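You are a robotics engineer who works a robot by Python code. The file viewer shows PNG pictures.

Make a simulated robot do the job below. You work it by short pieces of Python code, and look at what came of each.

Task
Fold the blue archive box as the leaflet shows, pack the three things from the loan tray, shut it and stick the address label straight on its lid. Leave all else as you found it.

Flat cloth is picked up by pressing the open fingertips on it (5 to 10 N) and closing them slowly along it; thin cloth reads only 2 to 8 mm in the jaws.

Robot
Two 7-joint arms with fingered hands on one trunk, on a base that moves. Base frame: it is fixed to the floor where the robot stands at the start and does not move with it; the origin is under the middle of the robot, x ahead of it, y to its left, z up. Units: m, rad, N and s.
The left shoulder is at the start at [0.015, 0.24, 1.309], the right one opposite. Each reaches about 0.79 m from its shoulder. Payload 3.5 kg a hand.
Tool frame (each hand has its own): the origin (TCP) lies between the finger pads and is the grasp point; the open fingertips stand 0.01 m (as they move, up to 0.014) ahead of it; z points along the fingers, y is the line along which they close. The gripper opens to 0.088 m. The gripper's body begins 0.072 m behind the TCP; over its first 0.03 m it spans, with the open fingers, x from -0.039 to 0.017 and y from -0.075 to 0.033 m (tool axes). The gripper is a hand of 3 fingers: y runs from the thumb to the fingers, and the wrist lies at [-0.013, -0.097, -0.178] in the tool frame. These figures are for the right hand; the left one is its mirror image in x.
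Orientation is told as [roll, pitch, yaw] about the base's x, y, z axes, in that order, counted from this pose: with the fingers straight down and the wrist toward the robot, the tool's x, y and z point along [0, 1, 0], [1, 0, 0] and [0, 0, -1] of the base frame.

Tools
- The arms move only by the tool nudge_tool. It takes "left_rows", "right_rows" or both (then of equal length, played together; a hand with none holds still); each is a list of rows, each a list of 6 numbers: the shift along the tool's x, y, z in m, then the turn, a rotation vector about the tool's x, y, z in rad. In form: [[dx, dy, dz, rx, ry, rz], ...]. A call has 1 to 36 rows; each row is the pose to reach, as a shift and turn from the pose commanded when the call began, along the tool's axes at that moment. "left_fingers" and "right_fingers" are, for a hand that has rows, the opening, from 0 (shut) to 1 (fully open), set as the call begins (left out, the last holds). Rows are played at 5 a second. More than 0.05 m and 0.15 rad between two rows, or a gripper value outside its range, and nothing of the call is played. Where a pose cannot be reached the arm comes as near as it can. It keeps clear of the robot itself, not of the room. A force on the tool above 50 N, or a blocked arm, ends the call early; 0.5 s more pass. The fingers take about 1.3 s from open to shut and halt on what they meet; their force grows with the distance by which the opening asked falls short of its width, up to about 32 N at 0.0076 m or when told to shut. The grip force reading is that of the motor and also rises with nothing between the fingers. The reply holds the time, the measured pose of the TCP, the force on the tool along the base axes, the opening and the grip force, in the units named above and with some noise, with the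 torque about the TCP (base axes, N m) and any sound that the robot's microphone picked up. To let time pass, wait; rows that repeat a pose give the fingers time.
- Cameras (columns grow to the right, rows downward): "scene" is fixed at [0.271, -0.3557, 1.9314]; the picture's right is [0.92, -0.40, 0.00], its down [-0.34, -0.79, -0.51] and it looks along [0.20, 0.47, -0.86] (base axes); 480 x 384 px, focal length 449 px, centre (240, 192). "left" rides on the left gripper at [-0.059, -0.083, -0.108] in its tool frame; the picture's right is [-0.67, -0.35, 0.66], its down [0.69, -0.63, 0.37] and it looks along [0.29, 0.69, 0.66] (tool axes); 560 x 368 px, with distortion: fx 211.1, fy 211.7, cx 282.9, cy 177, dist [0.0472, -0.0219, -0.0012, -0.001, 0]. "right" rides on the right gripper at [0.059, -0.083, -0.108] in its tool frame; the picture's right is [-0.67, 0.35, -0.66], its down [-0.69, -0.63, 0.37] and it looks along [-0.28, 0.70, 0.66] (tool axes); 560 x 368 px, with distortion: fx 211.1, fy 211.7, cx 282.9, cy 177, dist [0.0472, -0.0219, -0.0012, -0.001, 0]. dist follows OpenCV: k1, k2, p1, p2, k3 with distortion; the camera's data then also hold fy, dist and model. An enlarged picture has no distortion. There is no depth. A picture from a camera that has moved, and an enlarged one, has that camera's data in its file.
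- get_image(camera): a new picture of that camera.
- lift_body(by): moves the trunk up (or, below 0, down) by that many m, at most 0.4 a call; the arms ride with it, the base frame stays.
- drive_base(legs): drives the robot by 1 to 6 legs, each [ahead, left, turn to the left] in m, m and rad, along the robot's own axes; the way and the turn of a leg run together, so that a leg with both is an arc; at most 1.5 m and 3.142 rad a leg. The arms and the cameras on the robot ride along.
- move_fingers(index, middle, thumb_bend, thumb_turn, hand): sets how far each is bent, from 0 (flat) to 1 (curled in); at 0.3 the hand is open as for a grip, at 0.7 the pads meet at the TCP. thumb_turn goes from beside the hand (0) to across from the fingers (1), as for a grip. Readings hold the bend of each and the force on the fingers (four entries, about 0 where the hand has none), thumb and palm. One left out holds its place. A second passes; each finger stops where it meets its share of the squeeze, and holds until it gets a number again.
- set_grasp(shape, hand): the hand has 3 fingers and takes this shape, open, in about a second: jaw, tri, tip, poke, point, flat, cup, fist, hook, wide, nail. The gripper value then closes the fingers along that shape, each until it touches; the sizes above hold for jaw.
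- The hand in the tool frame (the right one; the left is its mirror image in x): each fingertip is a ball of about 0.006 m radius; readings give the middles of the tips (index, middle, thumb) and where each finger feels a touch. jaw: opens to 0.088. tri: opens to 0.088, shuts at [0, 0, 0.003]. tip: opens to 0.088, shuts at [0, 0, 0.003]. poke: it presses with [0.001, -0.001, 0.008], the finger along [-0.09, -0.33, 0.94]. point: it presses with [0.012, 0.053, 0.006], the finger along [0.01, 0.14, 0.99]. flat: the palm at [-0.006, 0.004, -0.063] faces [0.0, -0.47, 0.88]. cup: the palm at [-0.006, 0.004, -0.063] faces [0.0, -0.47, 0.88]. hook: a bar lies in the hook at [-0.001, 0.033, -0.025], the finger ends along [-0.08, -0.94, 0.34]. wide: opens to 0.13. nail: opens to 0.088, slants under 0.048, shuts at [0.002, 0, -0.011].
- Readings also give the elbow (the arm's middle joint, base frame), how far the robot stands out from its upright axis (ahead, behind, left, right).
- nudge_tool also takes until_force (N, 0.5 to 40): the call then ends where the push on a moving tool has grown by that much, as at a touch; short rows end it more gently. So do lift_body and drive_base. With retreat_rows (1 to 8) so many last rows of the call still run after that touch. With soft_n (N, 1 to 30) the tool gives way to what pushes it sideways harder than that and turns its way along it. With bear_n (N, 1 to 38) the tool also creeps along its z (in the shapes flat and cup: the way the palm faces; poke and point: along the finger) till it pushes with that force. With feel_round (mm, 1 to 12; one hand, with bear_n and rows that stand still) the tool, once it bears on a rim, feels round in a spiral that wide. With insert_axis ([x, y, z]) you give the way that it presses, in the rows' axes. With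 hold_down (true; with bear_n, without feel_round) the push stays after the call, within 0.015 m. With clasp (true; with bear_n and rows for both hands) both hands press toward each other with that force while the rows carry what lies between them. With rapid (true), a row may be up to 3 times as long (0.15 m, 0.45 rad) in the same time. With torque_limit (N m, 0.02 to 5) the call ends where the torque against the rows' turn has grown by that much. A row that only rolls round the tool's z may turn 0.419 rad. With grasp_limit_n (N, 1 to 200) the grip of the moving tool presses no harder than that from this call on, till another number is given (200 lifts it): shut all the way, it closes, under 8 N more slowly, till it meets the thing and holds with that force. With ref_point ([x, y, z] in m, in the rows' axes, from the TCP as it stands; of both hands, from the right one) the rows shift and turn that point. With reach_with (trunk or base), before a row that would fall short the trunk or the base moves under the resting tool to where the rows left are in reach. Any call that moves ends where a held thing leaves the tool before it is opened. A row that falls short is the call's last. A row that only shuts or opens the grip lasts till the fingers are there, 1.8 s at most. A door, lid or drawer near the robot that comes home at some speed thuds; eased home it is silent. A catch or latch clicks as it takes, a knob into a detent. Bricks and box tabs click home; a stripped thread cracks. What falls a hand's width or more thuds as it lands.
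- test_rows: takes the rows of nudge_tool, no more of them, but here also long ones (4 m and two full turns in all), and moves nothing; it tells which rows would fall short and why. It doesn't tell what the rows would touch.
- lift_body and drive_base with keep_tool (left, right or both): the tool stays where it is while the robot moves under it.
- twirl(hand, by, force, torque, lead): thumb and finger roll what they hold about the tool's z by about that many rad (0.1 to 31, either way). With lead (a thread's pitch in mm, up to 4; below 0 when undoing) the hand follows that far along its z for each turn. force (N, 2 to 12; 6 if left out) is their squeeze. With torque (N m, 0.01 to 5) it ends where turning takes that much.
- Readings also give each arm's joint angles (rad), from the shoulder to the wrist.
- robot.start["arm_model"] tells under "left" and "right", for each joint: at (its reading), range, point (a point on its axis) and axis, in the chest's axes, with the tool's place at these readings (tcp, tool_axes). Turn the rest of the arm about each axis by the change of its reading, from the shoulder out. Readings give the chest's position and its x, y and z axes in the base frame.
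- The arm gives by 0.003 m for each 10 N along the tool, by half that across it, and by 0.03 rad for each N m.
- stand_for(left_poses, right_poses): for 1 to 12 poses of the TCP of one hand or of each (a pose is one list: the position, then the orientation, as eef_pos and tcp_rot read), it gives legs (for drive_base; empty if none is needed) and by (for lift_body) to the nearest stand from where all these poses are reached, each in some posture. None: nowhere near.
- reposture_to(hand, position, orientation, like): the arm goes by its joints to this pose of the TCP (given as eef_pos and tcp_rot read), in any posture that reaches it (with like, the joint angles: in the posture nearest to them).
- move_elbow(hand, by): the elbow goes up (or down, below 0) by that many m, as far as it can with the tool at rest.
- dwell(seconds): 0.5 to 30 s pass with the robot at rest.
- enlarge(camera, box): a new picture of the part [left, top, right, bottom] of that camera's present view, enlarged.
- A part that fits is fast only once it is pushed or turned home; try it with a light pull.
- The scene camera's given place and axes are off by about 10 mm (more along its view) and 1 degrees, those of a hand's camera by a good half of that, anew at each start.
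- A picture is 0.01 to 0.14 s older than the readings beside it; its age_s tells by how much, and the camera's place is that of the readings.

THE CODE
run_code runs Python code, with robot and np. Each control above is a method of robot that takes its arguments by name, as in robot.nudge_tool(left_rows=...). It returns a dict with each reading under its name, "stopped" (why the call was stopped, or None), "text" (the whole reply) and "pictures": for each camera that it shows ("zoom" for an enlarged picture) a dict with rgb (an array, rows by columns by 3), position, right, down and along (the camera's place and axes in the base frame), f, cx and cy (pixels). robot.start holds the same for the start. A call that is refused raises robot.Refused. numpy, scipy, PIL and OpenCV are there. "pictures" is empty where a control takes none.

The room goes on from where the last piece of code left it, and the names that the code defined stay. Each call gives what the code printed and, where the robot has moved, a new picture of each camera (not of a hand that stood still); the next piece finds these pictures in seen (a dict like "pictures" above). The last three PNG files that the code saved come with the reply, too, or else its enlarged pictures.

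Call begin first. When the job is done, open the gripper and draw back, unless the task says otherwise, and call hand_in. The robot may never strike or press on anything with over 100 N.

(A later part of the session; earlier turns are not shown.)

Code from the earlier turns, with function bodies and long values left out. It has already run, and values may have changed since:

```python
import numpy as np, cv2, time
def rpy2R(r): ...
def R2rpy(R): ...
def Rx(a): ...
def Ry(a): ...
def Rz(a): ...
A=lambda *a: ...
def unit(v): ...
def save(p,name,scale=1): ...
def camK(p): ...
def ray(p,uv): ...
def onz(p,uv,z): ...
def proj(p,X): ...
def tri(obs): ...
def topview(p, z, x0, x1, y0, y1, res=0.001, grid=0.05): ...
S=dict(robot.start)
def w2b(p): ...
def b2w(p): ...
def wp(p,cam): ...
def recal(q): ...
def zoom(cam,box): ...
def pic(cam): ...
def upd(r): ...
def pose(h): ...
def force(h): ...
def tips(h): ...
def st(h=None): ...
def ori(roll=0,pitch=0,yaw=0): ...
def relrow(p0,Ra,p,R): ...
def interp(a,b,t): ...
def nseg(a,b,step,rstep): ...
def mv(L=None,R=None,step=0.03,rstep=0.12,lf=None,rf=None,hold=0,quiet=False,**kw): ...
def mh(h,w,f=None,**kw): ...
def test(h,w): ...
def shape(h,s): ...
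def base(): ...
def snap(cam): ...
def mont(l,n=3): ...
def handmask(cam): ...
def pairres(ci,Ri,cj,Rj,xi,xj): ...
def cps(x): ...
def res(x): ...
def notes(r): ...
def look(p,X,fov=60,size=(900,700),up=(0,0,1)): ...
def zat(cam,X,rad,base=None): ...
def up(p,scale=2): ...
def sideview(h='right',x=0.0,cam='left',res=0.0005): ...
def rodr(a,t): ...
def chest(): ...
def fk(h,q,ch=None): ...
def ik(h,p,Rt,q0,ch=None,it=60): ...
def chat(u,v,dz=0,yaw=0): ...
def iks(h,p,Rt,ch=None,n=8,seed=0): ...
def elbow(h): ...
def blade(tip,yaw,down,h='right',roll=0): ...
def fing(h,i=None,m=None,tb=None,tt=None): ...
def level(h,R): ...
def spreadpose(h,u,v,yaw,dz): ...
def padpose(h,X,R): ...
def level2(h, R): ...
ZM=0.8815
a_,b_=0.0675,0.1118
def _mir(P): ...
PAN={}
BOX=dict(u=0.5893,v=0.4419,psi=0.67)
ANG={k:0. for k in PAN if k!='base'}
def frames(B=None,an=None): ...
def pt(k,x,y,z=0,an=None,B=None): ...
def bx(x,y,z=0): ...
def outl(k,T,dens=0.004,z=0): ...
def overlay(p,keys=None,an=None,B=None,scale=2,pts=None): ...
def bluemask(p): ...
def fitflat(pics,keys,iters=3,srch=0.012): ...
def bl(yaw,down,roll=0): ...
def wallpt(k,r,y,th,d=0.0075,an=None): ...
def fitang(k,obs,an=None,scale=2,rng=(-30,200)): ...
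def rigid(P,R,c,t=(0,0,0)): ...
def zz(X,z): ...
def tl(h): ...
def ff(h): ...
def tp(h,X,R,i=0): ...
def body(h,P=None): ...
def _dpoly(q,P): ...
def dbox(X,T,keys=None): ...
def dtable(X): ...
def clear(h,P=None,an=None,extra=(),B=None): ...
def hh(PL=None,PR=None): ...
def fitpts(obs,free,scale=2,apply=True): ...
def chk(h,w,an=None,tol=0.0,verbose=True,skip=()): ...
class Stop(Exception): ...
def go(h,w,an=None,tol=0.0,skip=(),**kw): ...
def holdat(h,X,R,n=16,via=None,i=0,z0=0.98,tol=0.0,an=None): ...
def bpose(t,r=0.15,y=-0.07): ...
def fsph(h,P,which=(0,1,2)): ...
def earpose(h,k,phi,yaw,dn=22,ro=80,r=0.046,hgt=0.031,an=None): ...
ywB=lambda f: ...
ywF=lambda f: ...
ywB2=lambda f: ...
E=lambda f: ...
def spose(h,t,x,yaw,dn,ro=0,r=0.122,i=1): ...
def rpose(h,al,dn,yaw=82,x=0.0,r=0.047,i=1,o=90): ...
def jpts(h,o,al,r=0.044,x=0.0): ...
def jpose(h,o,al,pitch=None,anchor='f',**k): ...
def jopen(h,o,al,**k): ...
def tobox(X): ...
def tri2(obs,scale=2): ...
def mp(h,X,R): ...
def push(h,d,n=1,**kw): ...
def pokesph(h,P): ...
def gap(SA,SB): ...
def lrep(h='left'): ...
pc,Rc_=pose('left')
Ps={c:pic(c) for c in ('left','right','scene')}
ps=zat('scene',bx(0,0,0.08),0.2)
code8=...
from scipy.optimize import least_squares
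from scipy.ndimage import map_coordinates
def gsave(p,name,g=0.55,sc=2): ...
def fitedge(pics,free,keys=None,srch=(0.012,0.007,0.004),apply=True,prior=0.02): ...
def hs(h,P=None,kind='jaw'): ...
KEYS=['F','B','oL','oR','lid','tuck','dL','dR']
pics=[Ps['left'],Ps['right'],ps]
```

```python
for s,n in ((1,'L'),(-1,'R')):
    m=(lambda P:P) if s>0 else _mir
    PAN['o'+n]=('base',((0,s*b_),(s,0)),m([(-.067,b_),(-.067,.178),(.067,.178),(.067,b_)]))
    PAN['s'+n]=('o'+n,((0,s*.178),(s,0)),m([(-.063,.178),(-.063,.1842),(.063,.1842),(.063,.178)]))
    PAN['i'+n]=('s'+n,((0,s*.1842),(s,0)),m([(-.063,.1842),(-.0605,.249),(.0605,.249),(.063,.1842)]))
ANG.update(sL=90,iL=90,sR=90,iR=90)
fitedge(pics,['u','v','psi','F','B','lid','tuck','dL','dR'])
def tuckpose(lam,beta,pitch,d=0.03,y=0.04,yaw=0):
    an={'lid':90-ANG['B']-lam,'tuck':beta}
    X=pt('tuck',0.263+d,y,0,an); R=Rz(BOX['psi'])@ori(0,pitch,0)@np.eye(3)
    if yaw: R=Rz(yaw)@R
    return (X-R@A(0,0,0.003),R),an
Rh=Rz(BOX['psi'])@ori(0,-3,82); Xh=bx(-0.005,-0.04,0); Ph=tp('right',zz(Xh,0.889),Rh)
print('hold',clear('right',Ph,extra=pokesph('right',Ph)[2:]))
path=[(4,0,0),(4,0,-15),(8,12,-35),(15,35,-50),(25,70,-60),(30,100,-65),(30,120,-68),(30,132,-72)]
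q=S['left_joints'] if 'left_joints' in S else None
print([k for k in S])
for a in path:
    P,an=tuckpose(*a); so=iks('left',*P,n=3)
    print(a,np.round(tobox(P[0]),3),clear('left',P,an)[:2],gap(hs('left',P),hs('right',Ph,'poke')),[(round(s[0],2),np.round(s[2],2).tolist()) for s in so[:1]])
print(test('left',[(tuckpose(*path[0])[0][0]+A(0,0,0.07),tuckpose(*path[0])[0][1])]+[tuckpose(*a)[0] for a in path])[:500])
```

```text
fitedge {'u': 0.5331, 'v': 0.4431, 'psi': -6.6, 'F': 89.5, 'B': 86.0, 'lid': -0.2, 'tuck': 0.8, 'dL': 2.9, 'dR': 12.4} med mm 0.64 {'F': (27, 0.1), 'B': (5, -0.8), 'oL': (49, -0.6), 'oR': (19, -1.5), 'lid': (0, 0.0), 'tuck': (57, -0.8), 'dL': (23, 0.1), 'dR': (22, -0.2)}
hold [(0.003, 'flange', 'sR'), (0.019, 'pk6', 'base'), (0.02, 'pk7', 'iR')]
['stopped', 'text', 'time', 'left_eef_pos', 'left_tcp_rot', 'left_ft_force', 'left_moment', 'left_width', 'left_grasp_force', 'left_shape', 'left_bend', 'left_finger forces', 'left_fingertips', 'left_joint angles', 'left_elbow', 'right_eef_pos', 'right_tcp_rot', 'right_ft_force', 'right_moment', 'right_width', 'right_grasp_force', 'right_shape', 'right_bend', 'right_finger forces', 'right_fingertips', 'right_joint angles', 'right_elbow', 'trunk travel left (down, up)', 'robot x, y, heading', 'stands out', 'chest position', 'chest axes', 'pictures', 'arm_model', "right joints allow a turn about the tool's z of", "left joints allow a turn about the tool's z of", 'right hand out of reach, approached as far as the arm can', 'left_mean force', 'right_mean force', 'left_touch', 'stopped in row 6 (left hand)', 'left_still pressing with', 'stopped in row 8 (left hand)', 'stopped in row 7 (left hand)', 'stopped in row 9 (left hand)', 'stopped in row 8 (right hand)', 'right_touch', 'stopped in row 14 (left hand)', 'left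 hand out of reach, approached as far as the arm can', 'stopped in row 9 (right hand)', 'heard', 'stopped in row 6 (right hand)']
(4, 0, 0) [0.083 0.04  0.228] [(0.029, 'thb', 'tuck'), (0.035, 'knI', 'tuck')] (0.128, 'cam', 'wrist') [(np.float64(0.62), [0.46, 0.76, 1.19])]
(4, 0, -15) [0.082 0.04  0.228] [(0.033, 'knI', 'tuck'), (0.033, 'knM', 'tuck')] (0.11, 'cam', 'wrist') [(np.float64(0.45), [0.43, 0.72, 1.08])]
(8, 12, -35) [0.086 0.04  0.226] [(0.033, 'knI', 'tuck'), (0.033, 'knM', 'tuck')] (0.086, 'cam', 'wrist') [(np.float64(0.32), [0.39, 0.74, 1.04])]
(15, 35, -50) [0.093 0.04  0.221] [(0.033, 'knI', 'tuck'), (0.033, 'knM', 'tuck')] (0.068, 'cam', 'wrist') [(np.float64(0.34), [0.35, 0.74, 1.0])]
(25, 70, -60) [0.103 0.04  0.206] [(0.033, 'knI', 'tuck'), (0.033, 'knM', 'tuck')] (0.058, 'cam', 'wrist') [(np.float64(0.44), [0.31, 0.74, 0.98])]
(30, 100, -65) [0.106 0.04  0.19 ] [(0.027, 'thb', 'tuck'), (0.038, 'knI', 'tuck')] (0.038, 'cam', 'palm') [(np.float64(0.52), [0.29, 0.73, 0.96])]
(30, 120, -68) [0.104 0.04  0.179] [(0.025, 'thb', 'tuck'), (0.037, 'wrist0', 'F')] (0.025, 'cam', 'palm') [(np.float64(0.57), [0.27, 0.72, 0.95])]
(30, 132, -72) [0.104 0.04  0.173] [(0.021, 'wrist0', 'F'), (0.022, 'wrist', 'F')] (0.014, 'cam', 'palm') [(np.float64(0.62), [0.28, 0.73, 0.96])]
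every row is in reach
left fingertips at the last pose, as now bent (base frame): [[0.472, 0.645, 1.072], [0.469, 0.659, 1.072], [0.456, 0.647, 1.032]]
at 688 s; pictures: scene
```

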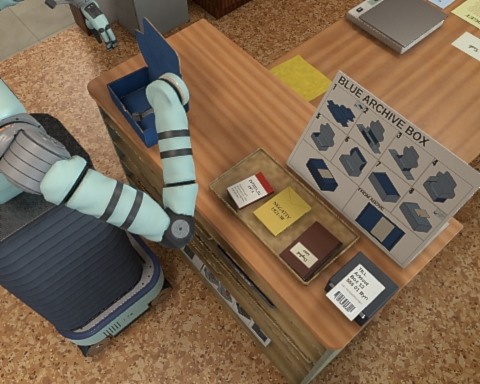

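```python
Xh=bx(-0.008,-0.027,0)
holdat('right',Xh,Rh,n=16,via=tp('right',zz(bx(-0.008,-0.06,0),1.0),Rh))
P,an=tuckpose(4.2,0,-5,y=0.052)
pc,Rc_=pose('left')
W=[(bx(-0.0,0.12,0.25),Rz(BOX['psi'])@ori(0,0,-45)),(bx(0.05,0.07,0.30),Rz(BOX['psi'])@ori(0,-5,-10)),(P[0]+A(0,0,0.06),P[1])]
print([gap(hs('left',w),hs('right',None,'poke')) for w in W])
go('left',W,f=0.4,step=0.03)
st()
pics=[pic('left'),pic('right'),zat('scene',bx(0.03,0,0.12),0.2)]
fitedge(pics,['u','v','psi','lid','tuck'])
save(overlay(pics[0],KEYS),'l.png'); save(overlay(pics[2],KEYS),'s.png')
```

```text
right off target by 0.0033 m 0.4 deg
right p [0.5222 0.4168 0.8922] rpy [ 0.1 -3.4 75.4] F [-0.6  1.1 13.4] w 0.0 g 0.0 ff [13.9, 0.0, 0.0, 0.0, 0.0, 0.0]
  tip [0.5202 0.4177 0.8896]
[(0.183, 'f0_1.0', 'knI'), (0.184, 'f2_1.0', 'wrist'), (0.168, 'f2_1.0', 'wrist')]
left p [0.6205 0.4841 1.1699] rpy [ 0.3 -4.9 -6.8] F [ 0.6 -0.5  0.2] w 0.0342 g 0.0 ff [0.1, 0.0, 0.0, 0.0, 0.1, 0.0]
right p [0.5224 0.4156 0.8914] rpy [ 0.5 -3.4 75.3] F [-3.   0.4 14.9] w 0.0 g 0.0 ff [15.6, 0.0, 0.1, 0.0, 0.0, 0.1]
fitedge {'u': 0.5333, 'v': 0.4418, 'psi': -6.4, 'lid': 0.4, 'tuck': -0.3} med mm 0.51 {'F': (19, -0.2), 'B': (7, -1.3), 'oL': (34, -1.2), 'oR': (10, -1.5), 'lid': (2, -2.3), 'tuck': (41, -0.1), 'dL': (23, 0.3), 'dR': (17, 0.2)}
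at 698 s; pictures: scene, right, left, l.png, s.png
```

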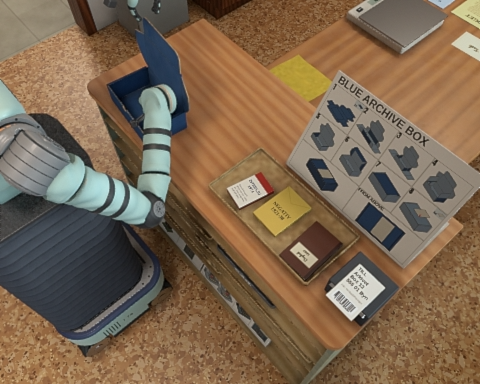

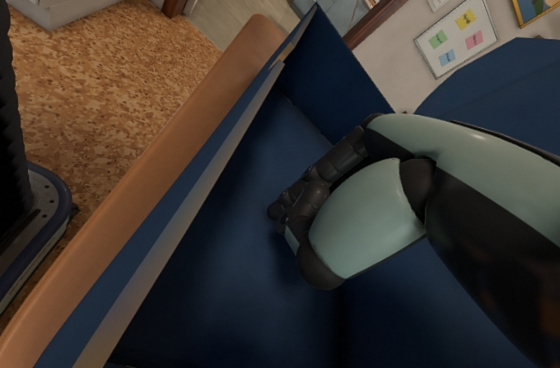

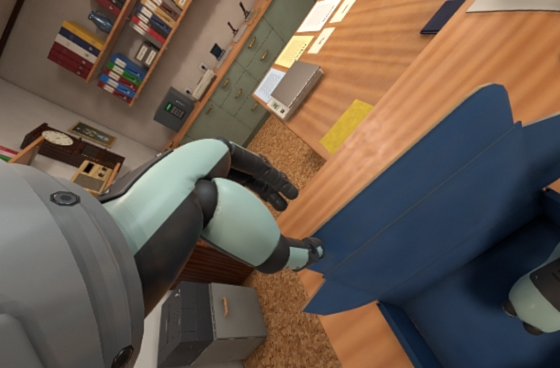

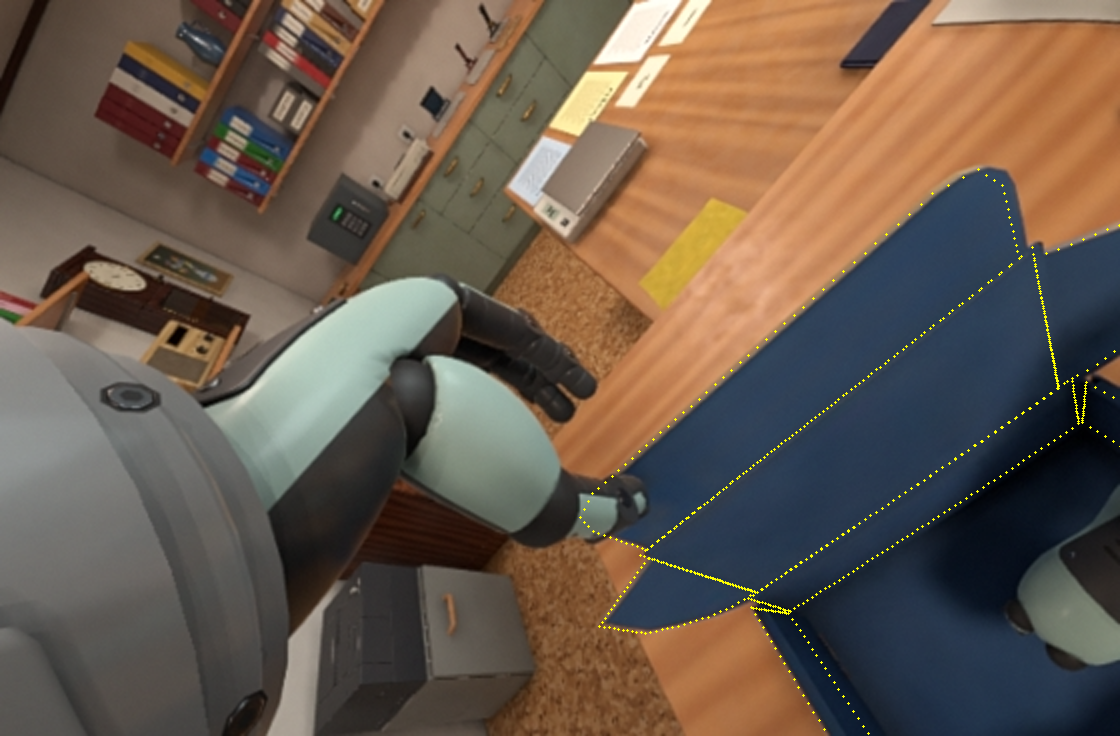

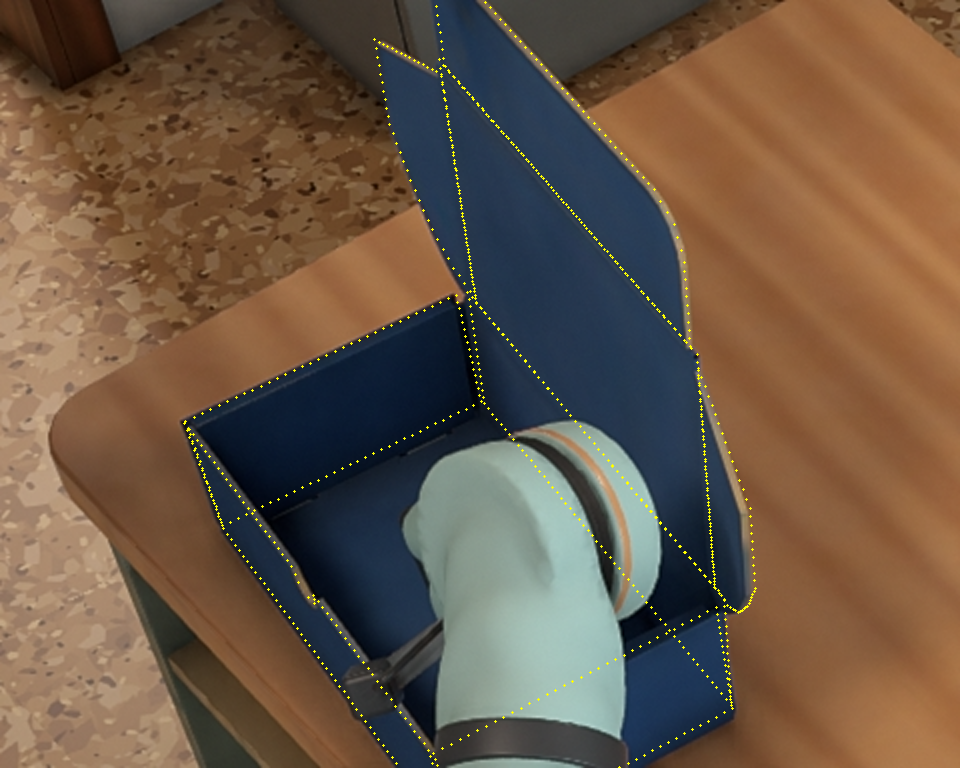

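```python
P,an=tuckpose(3.7,0,-5,y=0.052)
go('left',P,step=0.012,hold=1); lrep()
r=mv(L=(None,None),lf=0,hold=5,grasp_limit_n=14); lrep(); print(tl('left'))
for a in [(5,3,-18),(8,12,-32),(12,24,-43)]:
    P,an=tuckpose(*a,y=0.052); r=mv(L=P,step=0.003,rstep=0.05,hold=1); print(a,end=' '); lrep()
    if r['stopped'] or np.linalg.norm(force('left'))>12: break
ANG.update(an)
pics=[pic('left'),pic('right'),zat('scene',bx(0.05,0,0.14),0.2)]
fitedge(pics,['u','v','psi','lid','tuck'],srch=(0.02,0.012,0.006,0.004))
save(overlay(pics[0],KEYS),'l.png'); save(overlay(pics[2],KEYS),'s.png')
```

```text
[ 0.2  0.5 -0.2] [0.1, 0.1, 0.1, 0.1, 0.1, 0.1] 0.0342 [-4.1 -2.9 18. ] [[0.108, 0.046, 0.227], [0.107, 0.06, 0.227], [0.06, 0.051, 0.225]]
[ 0.1 -0.3 -0.4] [10.7, 4.2, 0.1, 0.0, 14.9, 0.1] 0.0 [-4.4 -3.3 17.2] [[0.086, 0.047, 0.226], [0.086, 0.06, 0.226], [0.075, 0.05, 0.226]]
[[-0.0036  0.0018  0.0031]
 [ 0.0092  0.0016  0.0033]
 [-0.0007 -0.0095  0.0024]]
(5, 3, -18) [-0.1  0.9  2.5] [15.5, 3.8, 0.1, 0.0, 19.8, 0.1] 0.0 [-3.5 -4.2 17.2] [[0.083, 0.044, 0.225], [0.083, 0.063, 0.226], [0.075, 0.051, 0.222]]
(8, 12, -32) [-2.5  0.7  3.8] [13.8, 4.3, 0.0, 0.0, 18.3, 0.0] 0.0 [-1.6 -3.8 16.8] [[0.088, 0.046, 0.226], [0.089, 0.061, 0.226], [0.079, 0.05, 0.221]]
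(12, 24, -43) [-1.3 -4.   6.3] [13.8, 4.7, 0.0, 0.0, 17.1, 0.0] 0.0 [-2.  -1.3 17.5] [[0.096, 0.047, 0.224], [0.095, 0.062, 0.224], [0.087, 0.052, 0.217]]
fitedge {'u': 0.5389, 'v': 0.4433, 'psi': -7.4, 'lid': -6.3, 'tuck': 32.7} med mm 0.58 {'F': (5, -2.3), 'B': (6, -0.3), 'oL': (24, -0.6), 'oR': (6, 0.1), 'lid': (15, 0.8), 'tuck': (19, 0.1), 'dL': (26, -0.1), 'dR': (16, -0.7)}
at 709 s; pictures: scene, left, l.png, s.png
```

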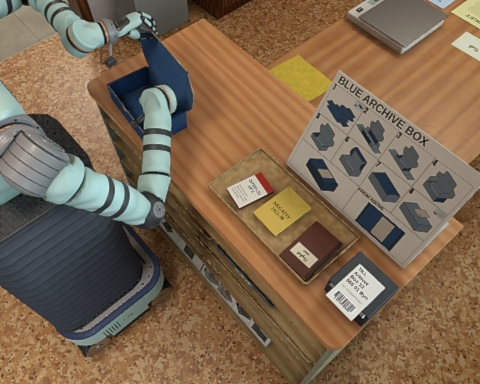

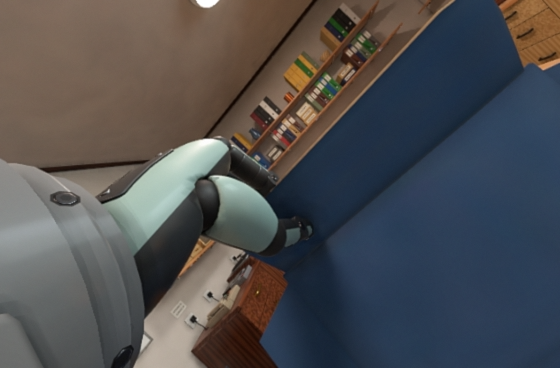

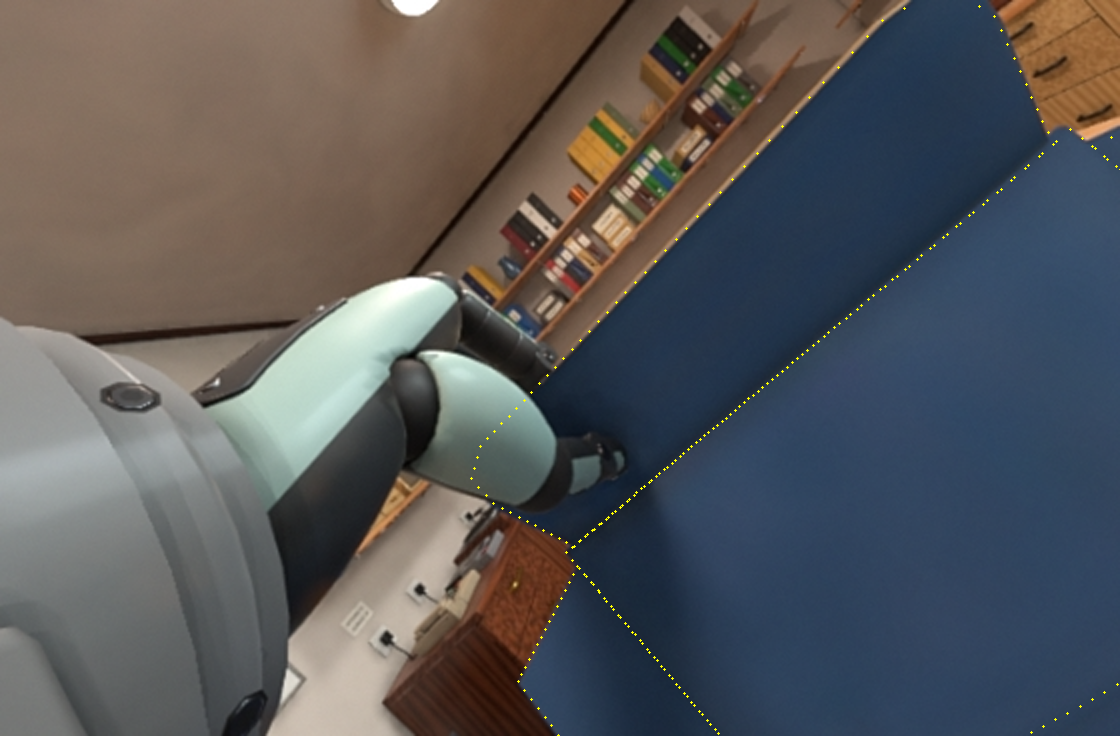

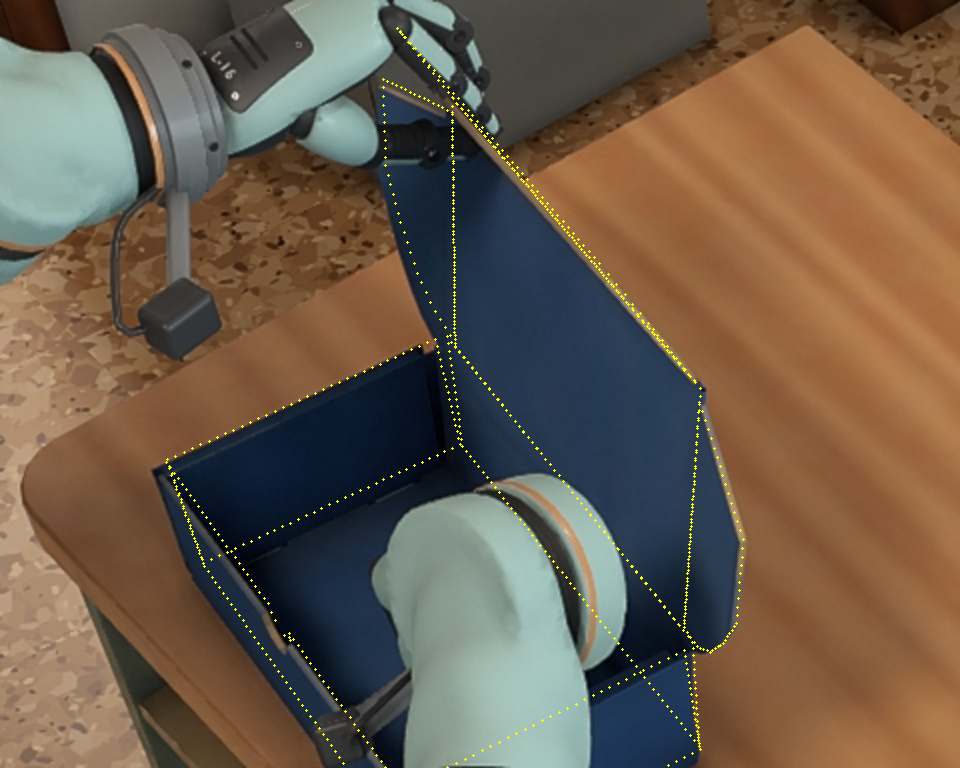

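```python
BOX.update(u=0.5333,v=0.4418,psi=-6.4)
fitedge(pics,['B','lid','tuck'],srch=(0.012,0.006,0.004))
def inpanel(k,X):
    R_,t_=frames()[k]; return R_.T@(X-t_)
print([np.round(inpanel('tuck',x),4) for x in tips('left')], 'lam',90-ANG['B']-ANG['lid'])
d=float(np.mean([inpanel('tuck',x)[0] for x in tips('left')])-0.263)
ANG['B']=83
for a in [(17,45,-52),(22,60,-58),(25,75,-62)]:
    P,an=tuckpose(*a,y=0.052,d=d); r=mv(L=P,step=0.003,rstep=0.05,hold=1); print(a,end=' '); lrep()
    if r['stopped'] or np.linalg.norm(force('left'))>14: break
ANG.update(an)
pics=[pic('left'),pic('right'),zat('scene',bx(0.05,0,0.14),0.2)]
fitedge(pics,['B','lid','tuck'],srch=(0.02,0.012,0.006,0.004))
print([np.round(inpanel('tuck',x),4) for x in tips('left')], 'lam',90-ANG['B']-ANG['lid'])
save(overlay(pics[0],KEYS),'l.png'); save(overlay(pics[2],KEYS),'s.png')
```

```text
fitedge {'B': 83.0, 'lid': -3.7, 'tuck': 31.8} med mm 0.80 {'F': (16, 0.5), 'B': (6, -1.1), 'oL': (33, -1.4), 'oR': (8, -1.7), 'lid': (19, 0.1), 'tuck': (19, 0.2), 'dL': (16, -0.9), 'dR': (16, 0.5)}
[array([ 0.2933,  0.0473, -0.0075]), array([ 0.2933,  0.0622, -0.007 ]), array([0.2902, 0.0522, 0.0036])] lam 10.731865015047418
(17, 45, -52) [-0.9 -0.4  7.7] [13.2, 6.0, 0.0, 0.0, 15.1, 0.0] 0.0 [-0.3 -0.6 17.1] [[0.101, 0.048, 0.217], [0.101, 0.061, 0.218], [0.093, 0.053, 0.21]]
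(22, 60, -58) [-0.4 -2.1  9.2] [12.4, 7.0, 0.0, 0.0, 13.2, 0.0] 0.0 [-0.9 -0.3 17.2] [[0.109, 0.046, 0.212], [0.11, 0.06, 0.212], [0.102, 0.052, 0.205]]
(25, 75, -62) [ 1.5 -0.1 11.2] [11.9, 8.8, 0.1, 0.1, 12.1, 0.1] 0.0 [-1.7 -1.  16.7] [[0.11, 0.049, 0.203], [0.109, 0.062, 0.203], [0.103, 0.054, 0.196]]
fitedge {'B': 82.9, 'lid': -16.9, 'tuck': 81.7} med mm 0.82 {'F': (16, 0.5), 'B': (6, -1.1), 'oL': (23, -1.4), 'oR': (7, -1.8), 'lid': (21, -0.8), 'tuck': (45, 0.8), 'dL': (20, 0.9), 'dR': (16, 0.2)}
[array([ 0.2888,  0.0489, -0.0064]), array([ 0.2901,  0.0619, -0.006 ]), array([0.2907, 0.0536, 0.0036])] lam 23.992812406914723
at 713 s; pictures: scene, left, l.png, s.png
```

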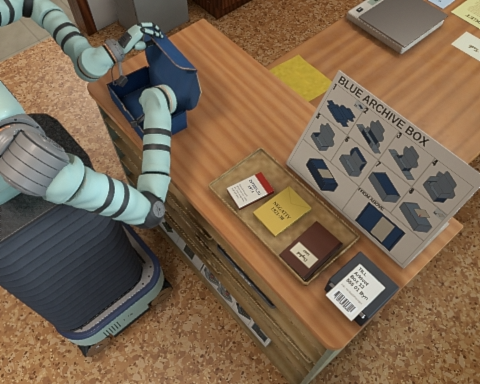

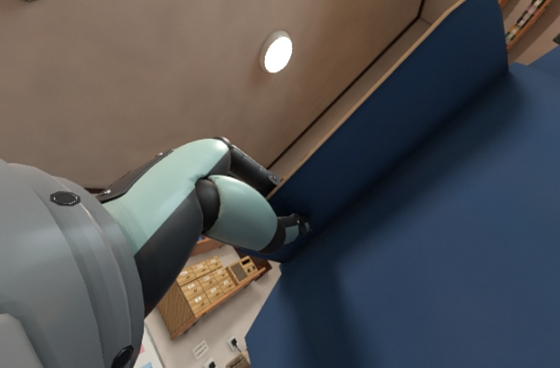

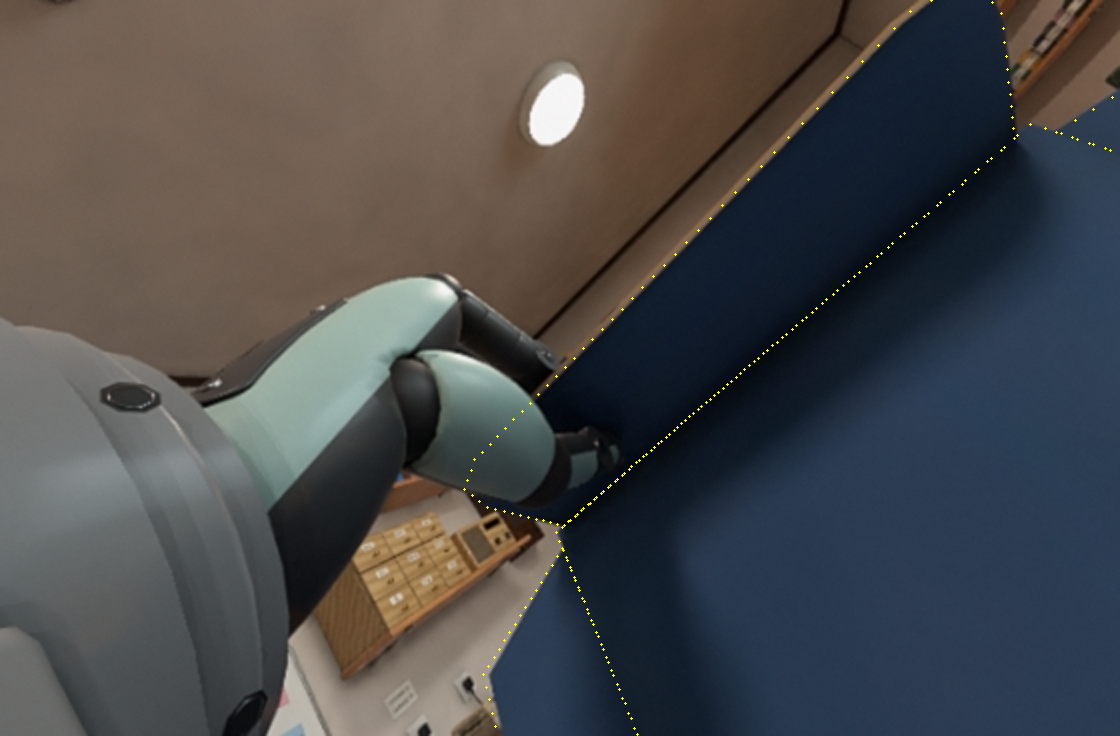

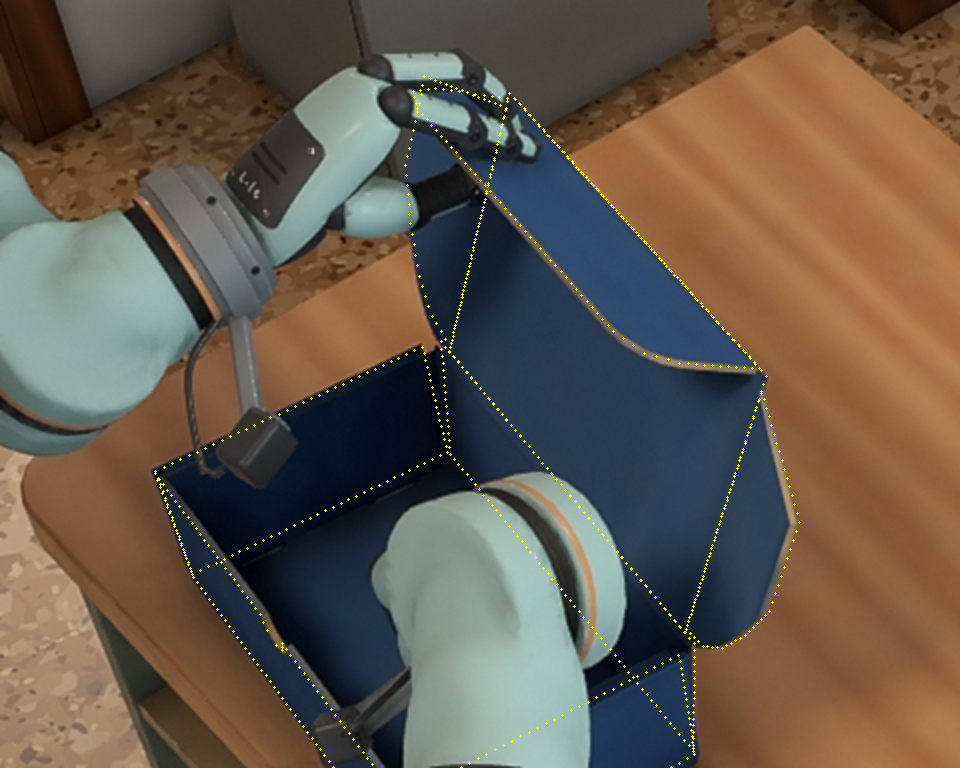

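```python
d=0.0275
for a in [(27,90,-66),(29,103,-70),(31,116,-73)]:
    P,an=tuckpose(*a,y=0.052,d=d); print(clear('left',P,an)[:1],gap(hs('left',P),hs('right',None,'poke')))
    r=mv(L=P,step=0.003,rstep=0.05,hold=1); print(a,end=' '); lrep()
    if r['stopped'] or np.linalg.norm(force('left'))>18: break
ANG.update(an)
pics=[pic('left'),pic('right'),zat('scene',bx(0.05,0,0.14),0.2)]
fitedge(pics,['B','lid','tuck'],srch=(0.02,0.012,0.006,0.004))
print([np.round(inpanel('tuck',x),4) for x in tips('left')], 'lam',90-ANG['B']-ANG['lid'])
save(overlay(pics[0],KEYS),'l.png'); save(overlay(pics[2],KEYS),'s.png')
```

```text
[(0.027, 'thb', 'tuck')] (0.039, 'cam', 'palm')
(27, 90, -66) [1.9 1.7 9.8] [11.6, 9.1, 0.0, 0.0, 12.0, 0.0] 0.0 [-1.9 -2.4 16.5] [[0.114, 0.047, 0.197], [0.113, 0.06, 0.197], [0.107, 0.052, 0.189]]
[(0.025, 'thb', 'tuck')] (0.025, 'cam', 'palm')
(29, 103, -70) [2.7 2.1 9.1] [14.3, 8.3, 0.0, 0.1, 12.5, 0.0] 0.0 [-2.1 -2.6 15.9] [[0.113, 0.048, 0.189], [0.113, 0.06, 0.189], [0.108, 0.052, 0.179]]
[(0.023, 'thb', 'tuck')] (0.014, 'cam', 'palm')
(31, 116, -73) [ 3.7  3.7 10.6] [14.9, 8.4, 0.0, 0.0, 12.0, 0.0] 0.0 [-1.8 -3.  16.8] [[0.119, 0.046, 0.183], [0.119, 0.058, 0.184], [0.114, 0.051, 0.173]]
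fitedge {'B': 83.4, 'lid': -24.8, 'tuck': 119.7} med mm 0.62 {'F': (14, 0.5), 'B': (6, -1.2), 'oL': (22, -1.4), 'oR': (7, -1.8), 'lid': (21, -0.6), 'tuck': (41, 0.6), 'dL': (14, 0.3), 'dR': (18, -0.1)}
[array([ 0.2865,  0.0462, -0.0059]), array([ 0.2868,  0.058 , -0.0066]), array([0.2911, 0.0507, 0.0039])] lam 31.40970154041382
at 716 s; pictures: scene, left, l.png, s.png
```

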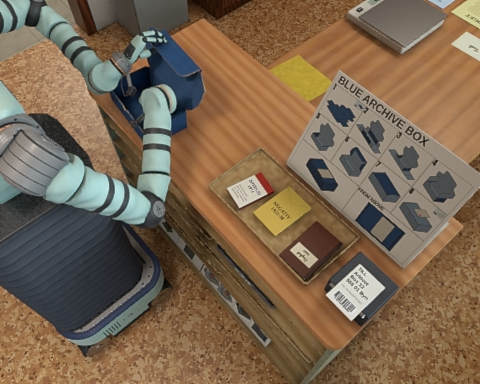

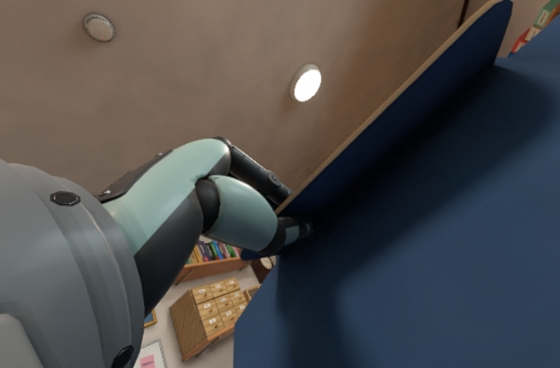

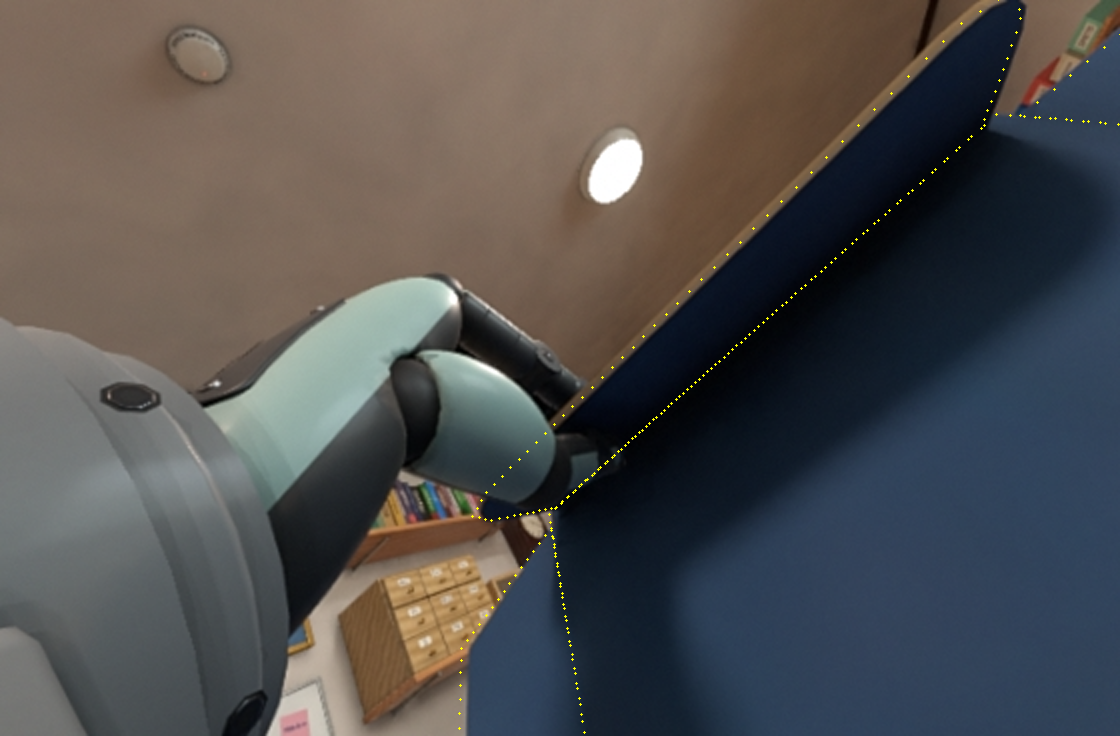

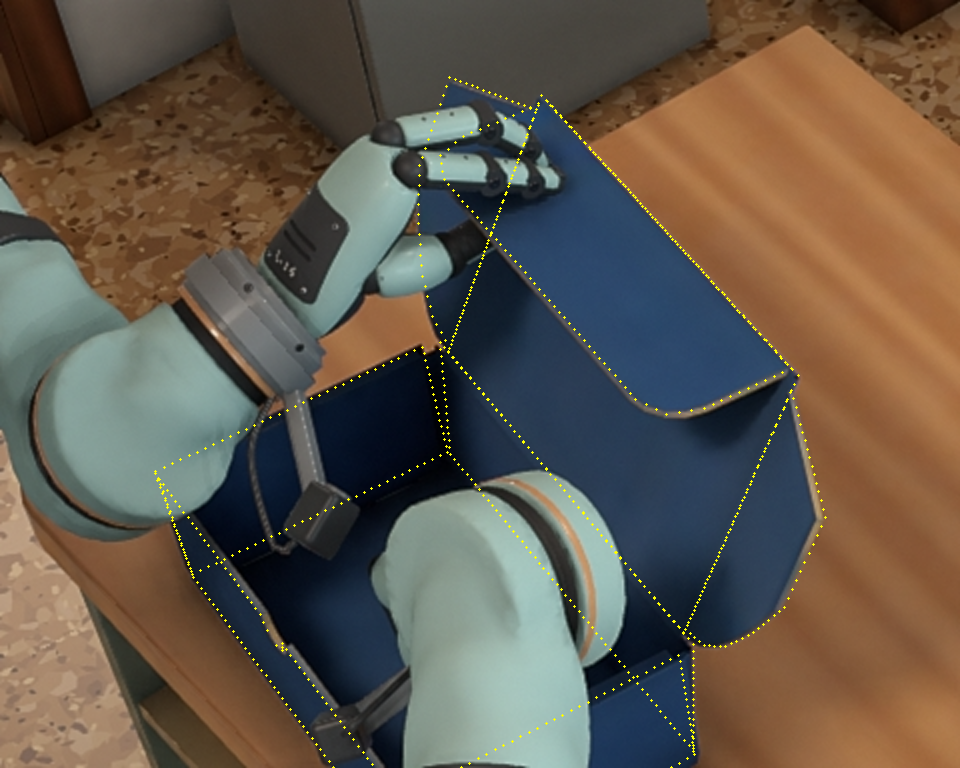

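```python
for a in [(35,125,-73),(32,112,-70),(27,98,-66),(22,85,-62)]:
    P,an=tuckpose(*a,y=0.054,d=0.026)
    r=mv(L=P,step=0.003,rstep=0.05,hold=1); print(a,end=' '); lrep()
ANG.update(an)
r=mv(L=(None,None),lf=0.4,hold=4); lrep()
pc,Rc_=pose('left')
go('left',[(pc-Rc_[:,2]*0.06,Rc_),(bx(0.03,0.12,0.25),Rz(BOX['psi'])@ori(0,-45,-35)),(bx(0.07,0.21,0.20),Rz(BOX['psi'])@ori(0,-45,-80))],step=0.025)
pics=[pic('left'),pic('right'),zat('scene',bx(0.05,0,0.14),0.2)]
fitedge(pics,['B','lid','tuck','dL','dR'],srch=(0.025,0.015,0.008,0.004))
print('lam',90-ANG['B']-ANG['lid'])
save(overlay(pics[0],KEYS),'l.png'); save(overlay(pics[2],KEYS),'s.png')
```

```text
(35, 125, -73) [ 5.8 -2.9 13.1] [15.2, 9.4, 0.0, 0.0, 11.0, 0.0] 0.0 [-2.8 -2.  16.7] [[0.125, 0.049, 0.176], [0.125, 0.06, 0.177], [0.12, 0.053, 0.166]]
(32, 112, -70) [ 3.8 -6.2 11.3] [12.0, 11.9, 0.0, 0.1, 12.4, 0.1] 0.0 [-1.5  0.3 16.3] [[0.12, 0.05, 0.182], [0.12, 0.066, 0.184], [0.115, 0.053, 0.172]]
(27, 98, -66) [ 1.  -4.8  6.3] [12.5, 6.6, 0.1, 0.0, 12.3, 0.0] 0.0 [-2.   0.3 16.1] [[0.11, 0.048, 0.191], [0.111, 0.061, 0.191], [0.104, 0.052, 0.181]]
(22, 85, -62) [-0.9 -5.1  3.4] [9.7, 7.1, 0.0, 0.1, 13.5, 0.1] 0.0 [-1.4  0.3 16.4] [[0.101, 0.052, 0.198], [0.1, 0.065, 0.201], [0.097, 0.054, 0.19]]
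[-0.3  0.2  0.1] [0.0, 0.1, 0.1, 0.0, 0.0, 0.0] 0.0349 [-0.8 -1.7 16.6] [[0.112, 0.049, 0.217], [0.111, 0.065, 0.217], [0.089, 0.054, 0.175]]
fitedge {'B': 81.7, 'lid': -10.6, 'tuck': 90.5, 'dL': 4.5, 'dR': 14.2} med mm 1.00 {'F': (17, 0.4), 'B': (12, -0.5), 'oL': (37, -2.2), 'oR': (9, -0.5), 'lid': (37, -0.8), 'tuck': (29, 0.8), 'dL': (37, -0.8), 'dR': (25, 0.2)}
lam 18.935205521197755
at 729 s; pictures: scene, left, l.png, s.png
```

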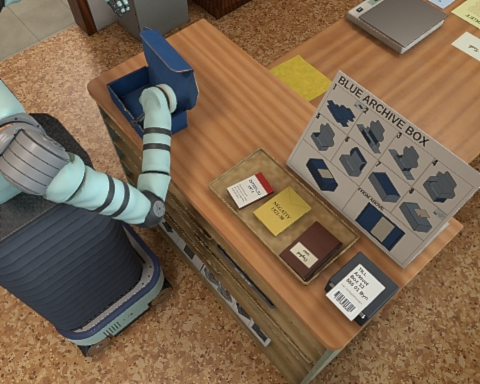

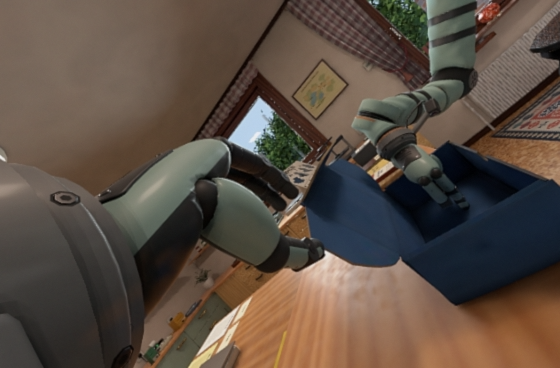

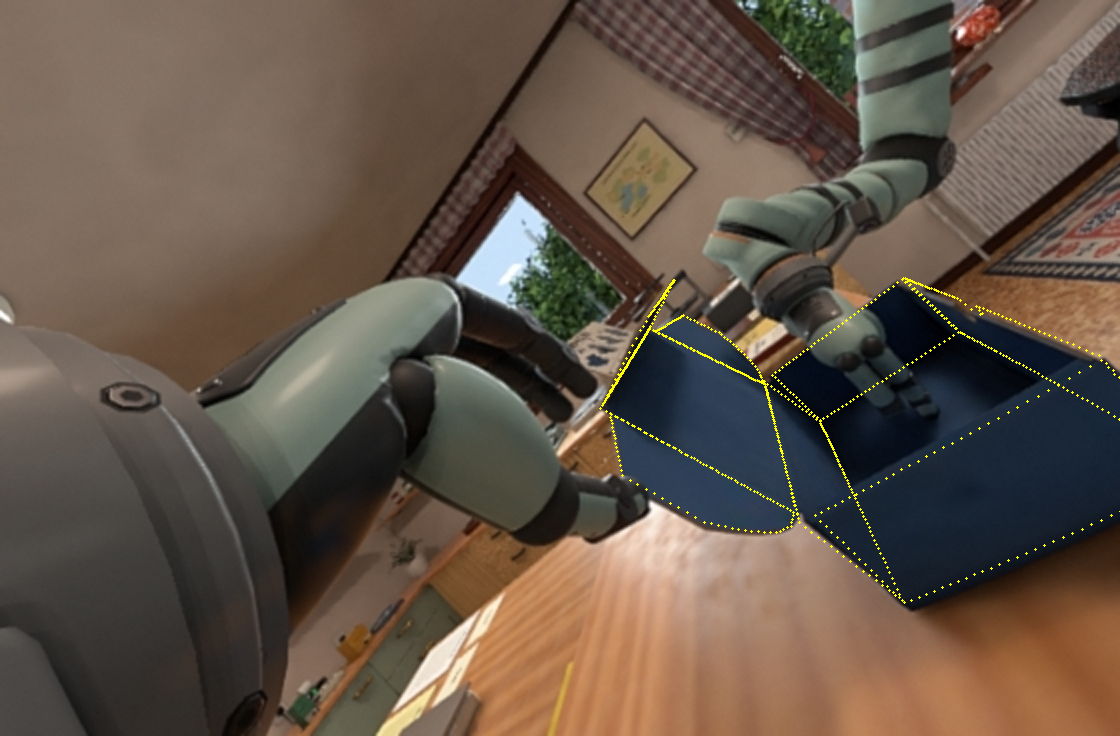

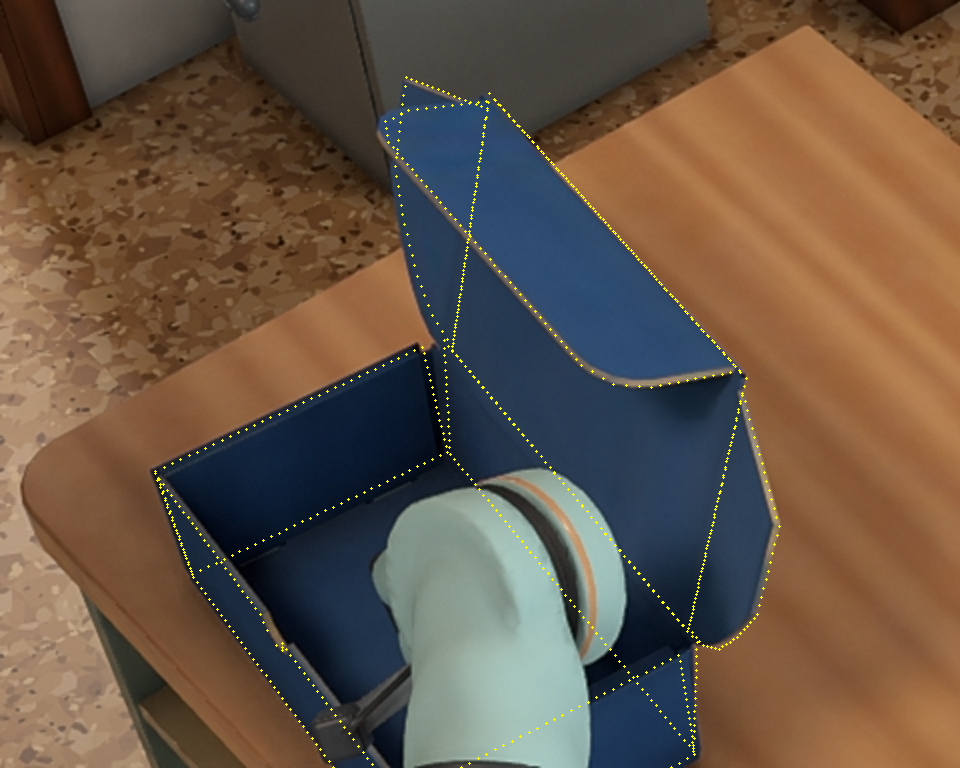

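```python
go('left',[(bx(0.09,0.25,0.19),Rz(BOX['psi'])@ori(0,-55,-88))],step=0.025)
shape('left','poke'); print(tl('left'))
def dpose(h,th,pitch=-60,yaw=None,xf=0.203,r=0.043,off=0.0075,an0=None):
    n,s=('dL',1) if h=='left' else ('dR',-1)
    if yaw is None: yaw=np.interp(th,[0,60,140],[90,85,72])
    an={**(an0 or {}),n:th}
    return tp(h,pt(n,xf,s*(0.1025+r),-off,an),Rz(BOX['psi'])@ori(0,pitch,-s*yaw)),an
for th in (-15,0,20,45,70,90,110,125,135,145):
    P,an=dpose('left',th); so=iks('left',*P,n=3)
    print(th,np.round(tobox(P[0]),3),clear('left',P,an,extra=pokesph('left',P))[:3],[(round(s[0],2),np.round(s[2],2).tolist()) for s in so[:1]])
print(test('left',[dpose('left',th)[0] for th in (-15,0,20,45,70,90,110,125,135,145)])[:300])
```

```text
[[-0.0026  0.0028  0.0031]
 [ 0.0073 -0.0038 -0.0352]
 [-0.0098  0.0025 -0.0326]]
-15 [0.119 0.146 0.124] [(-0.008, 'pk0', 'dL'), (-0.002, 'pk1', 'dL'), (-0.002, 'pk3', 'dL')] [(np.float64(0.43), [0.44, 0.76, 1.12])]
0 [0.109 0.15  0.128] [(-0.005, 'pk0', 'dL'), (-0.005, 'pk1', 'dL'), (0.0, 'pk3', 'dL')] [(np.float64(0.61), [0.43, 0.79, 1.12])]
20 [0.095 0.15  0.133] [(-0.003, 'pk0', 'dL'), (-0.002, 'pk1', 'dL'), (0.004, 'pk3', 'dL')] [(np.float64(0.84), [0.41, 0.82, 1.12])]
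45 [0.078 0.142 0.138] [(0.001, 'pk0', 'dL'), (0.005, 'pk1', 'dL'), (0.008, 'pk3', 'dL')] [(np.float64(1.06), [0.39, 0.85, 1.12])]
70 [0.066 0.129 0.142] [(0.005, 'pk0', 'dL'), (0.011, 'pk3', 'dL'), (0.012, 'pk1', 'dL')] [(np.float64(1.24), [0.37, 0.87, 1.12])]
90 [0.061 0.114 0.144] [(0.007, 'pk0', 'dL'), (0.012, 'pk3', 'dL'), (0.017, 'pk1', 'dL')] [(np.float64(1.12), [0.36, 0.88, 1.12])]
110 [0.06  0.099 0.144] [(0.009, 'pk0', 'dL'), (0.013, 'pk3', 'dL'), (0.02, 'pk1', 'dL')] [(np.float64(1.04), [0.36, 0.88, 1.11])]
125 [0.064 0.089 0.143] [(0.01, 'pk0', 'dL'), (0.012, 'pk3', 'tuck'), (0.017, 'pk4', 'tuck')] [(np.float64(1.0), [0.36, 0.88, 1.11])]
135 [0.067 0.082 0.142] [(0.01, 'pk0', 'dL'), (0.011, 'pk3', 'dL'), (0.011, 'pk4', 'tuck')] [(np.float64(0.98), [0.36, 0.88, 1.11])]
145 [0.072 0.076 0.14 ] [(0.008, 'pk4', 'tuck'), (0.009, 'pk0', 'dL'), (0.01, 'pk3', 'dL')] [(np.float64(0.99), [0.36, 0.87, 1.11])]
every row is in reach
left fingertips at the last pose, as now bent (base frame): [[0.42, 0.672, 1.021], [0.41, 0.707, 1.035], [0.398, 0.694, 1.038]]
at 733 s; pictures: scene, left
```

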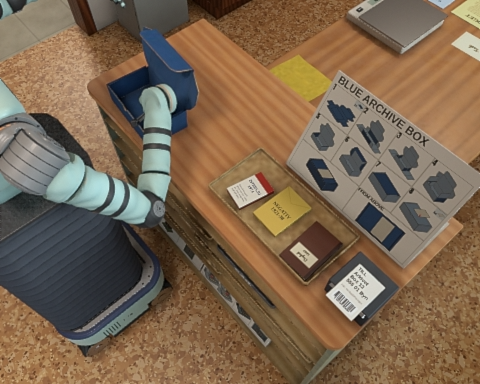

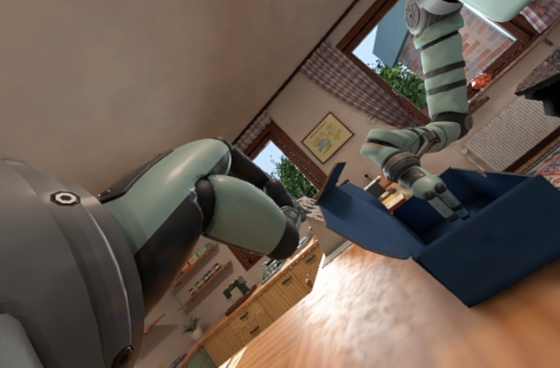

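```python
W=[dpose('left',-25,r=0.085)[0],dpose('left',-32,r=0.048)[0]]
for w in W: print(clear('left',w,extra=pokesph('left',w))[:2])
go('left',W,step=0.015)
for th in (-10,10,30,50,70,90):
    P,an=dpose('left',th); r=mv(L=P,step=0.005,rstep=0.05); print(th,end=' '); lrep()
    if r['stopped'] or np.linalg.norm(force('left'))>8: break
ANG.update(an)
pics=[pic('left'),pic('right'),zat('scene',bx(0.05,0,0.14),0.2)]
fitedge(pics,['u','v','psi','B','lid','tuck','dL'],srch=(0.02,0.012,0.006,0.004))
print(np.round(inpanel('dL',tips('left')[0]),4),'lam',90-ANG['B']-ANG['lid'])
save(overlay(pics[0],KEYS),'l.png'); save(overlay(pics[2],KEYS),'s.png')
```

```text
[(0.041, 'pk0', 'dL'), (0.041, 'pk1', 'dL')]
[(0.016, 'pk1', 'dL'), (0.016, 'pk2', 'dL')]
left REACH: left hand would fall short: row 1, 2 (row 1: the arm is stretched; short by 0.052 m and 0.052 rad; the last pose is in reach with the trunk moved by -0.1 m; with reach_with the robot looks for a place from which the rows are in reach)
left fingertips at the last pose, as now bent (base frame): [[0.464, 0.75, 1.001], [0.466, 0.787, 1.015], [0.45, 0.778, 1.018]]
left clearance (0.025, 'knI', 'dL', 1) NOT OK
Traceback (most recent call last):
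  File "code116", line 3, in <module>
    go('left',W,step=0.015)
    ~~^^^^^^^^^^^^^^^^^^^^^
Stop: check failed
at 733 s; pictures: scene
```

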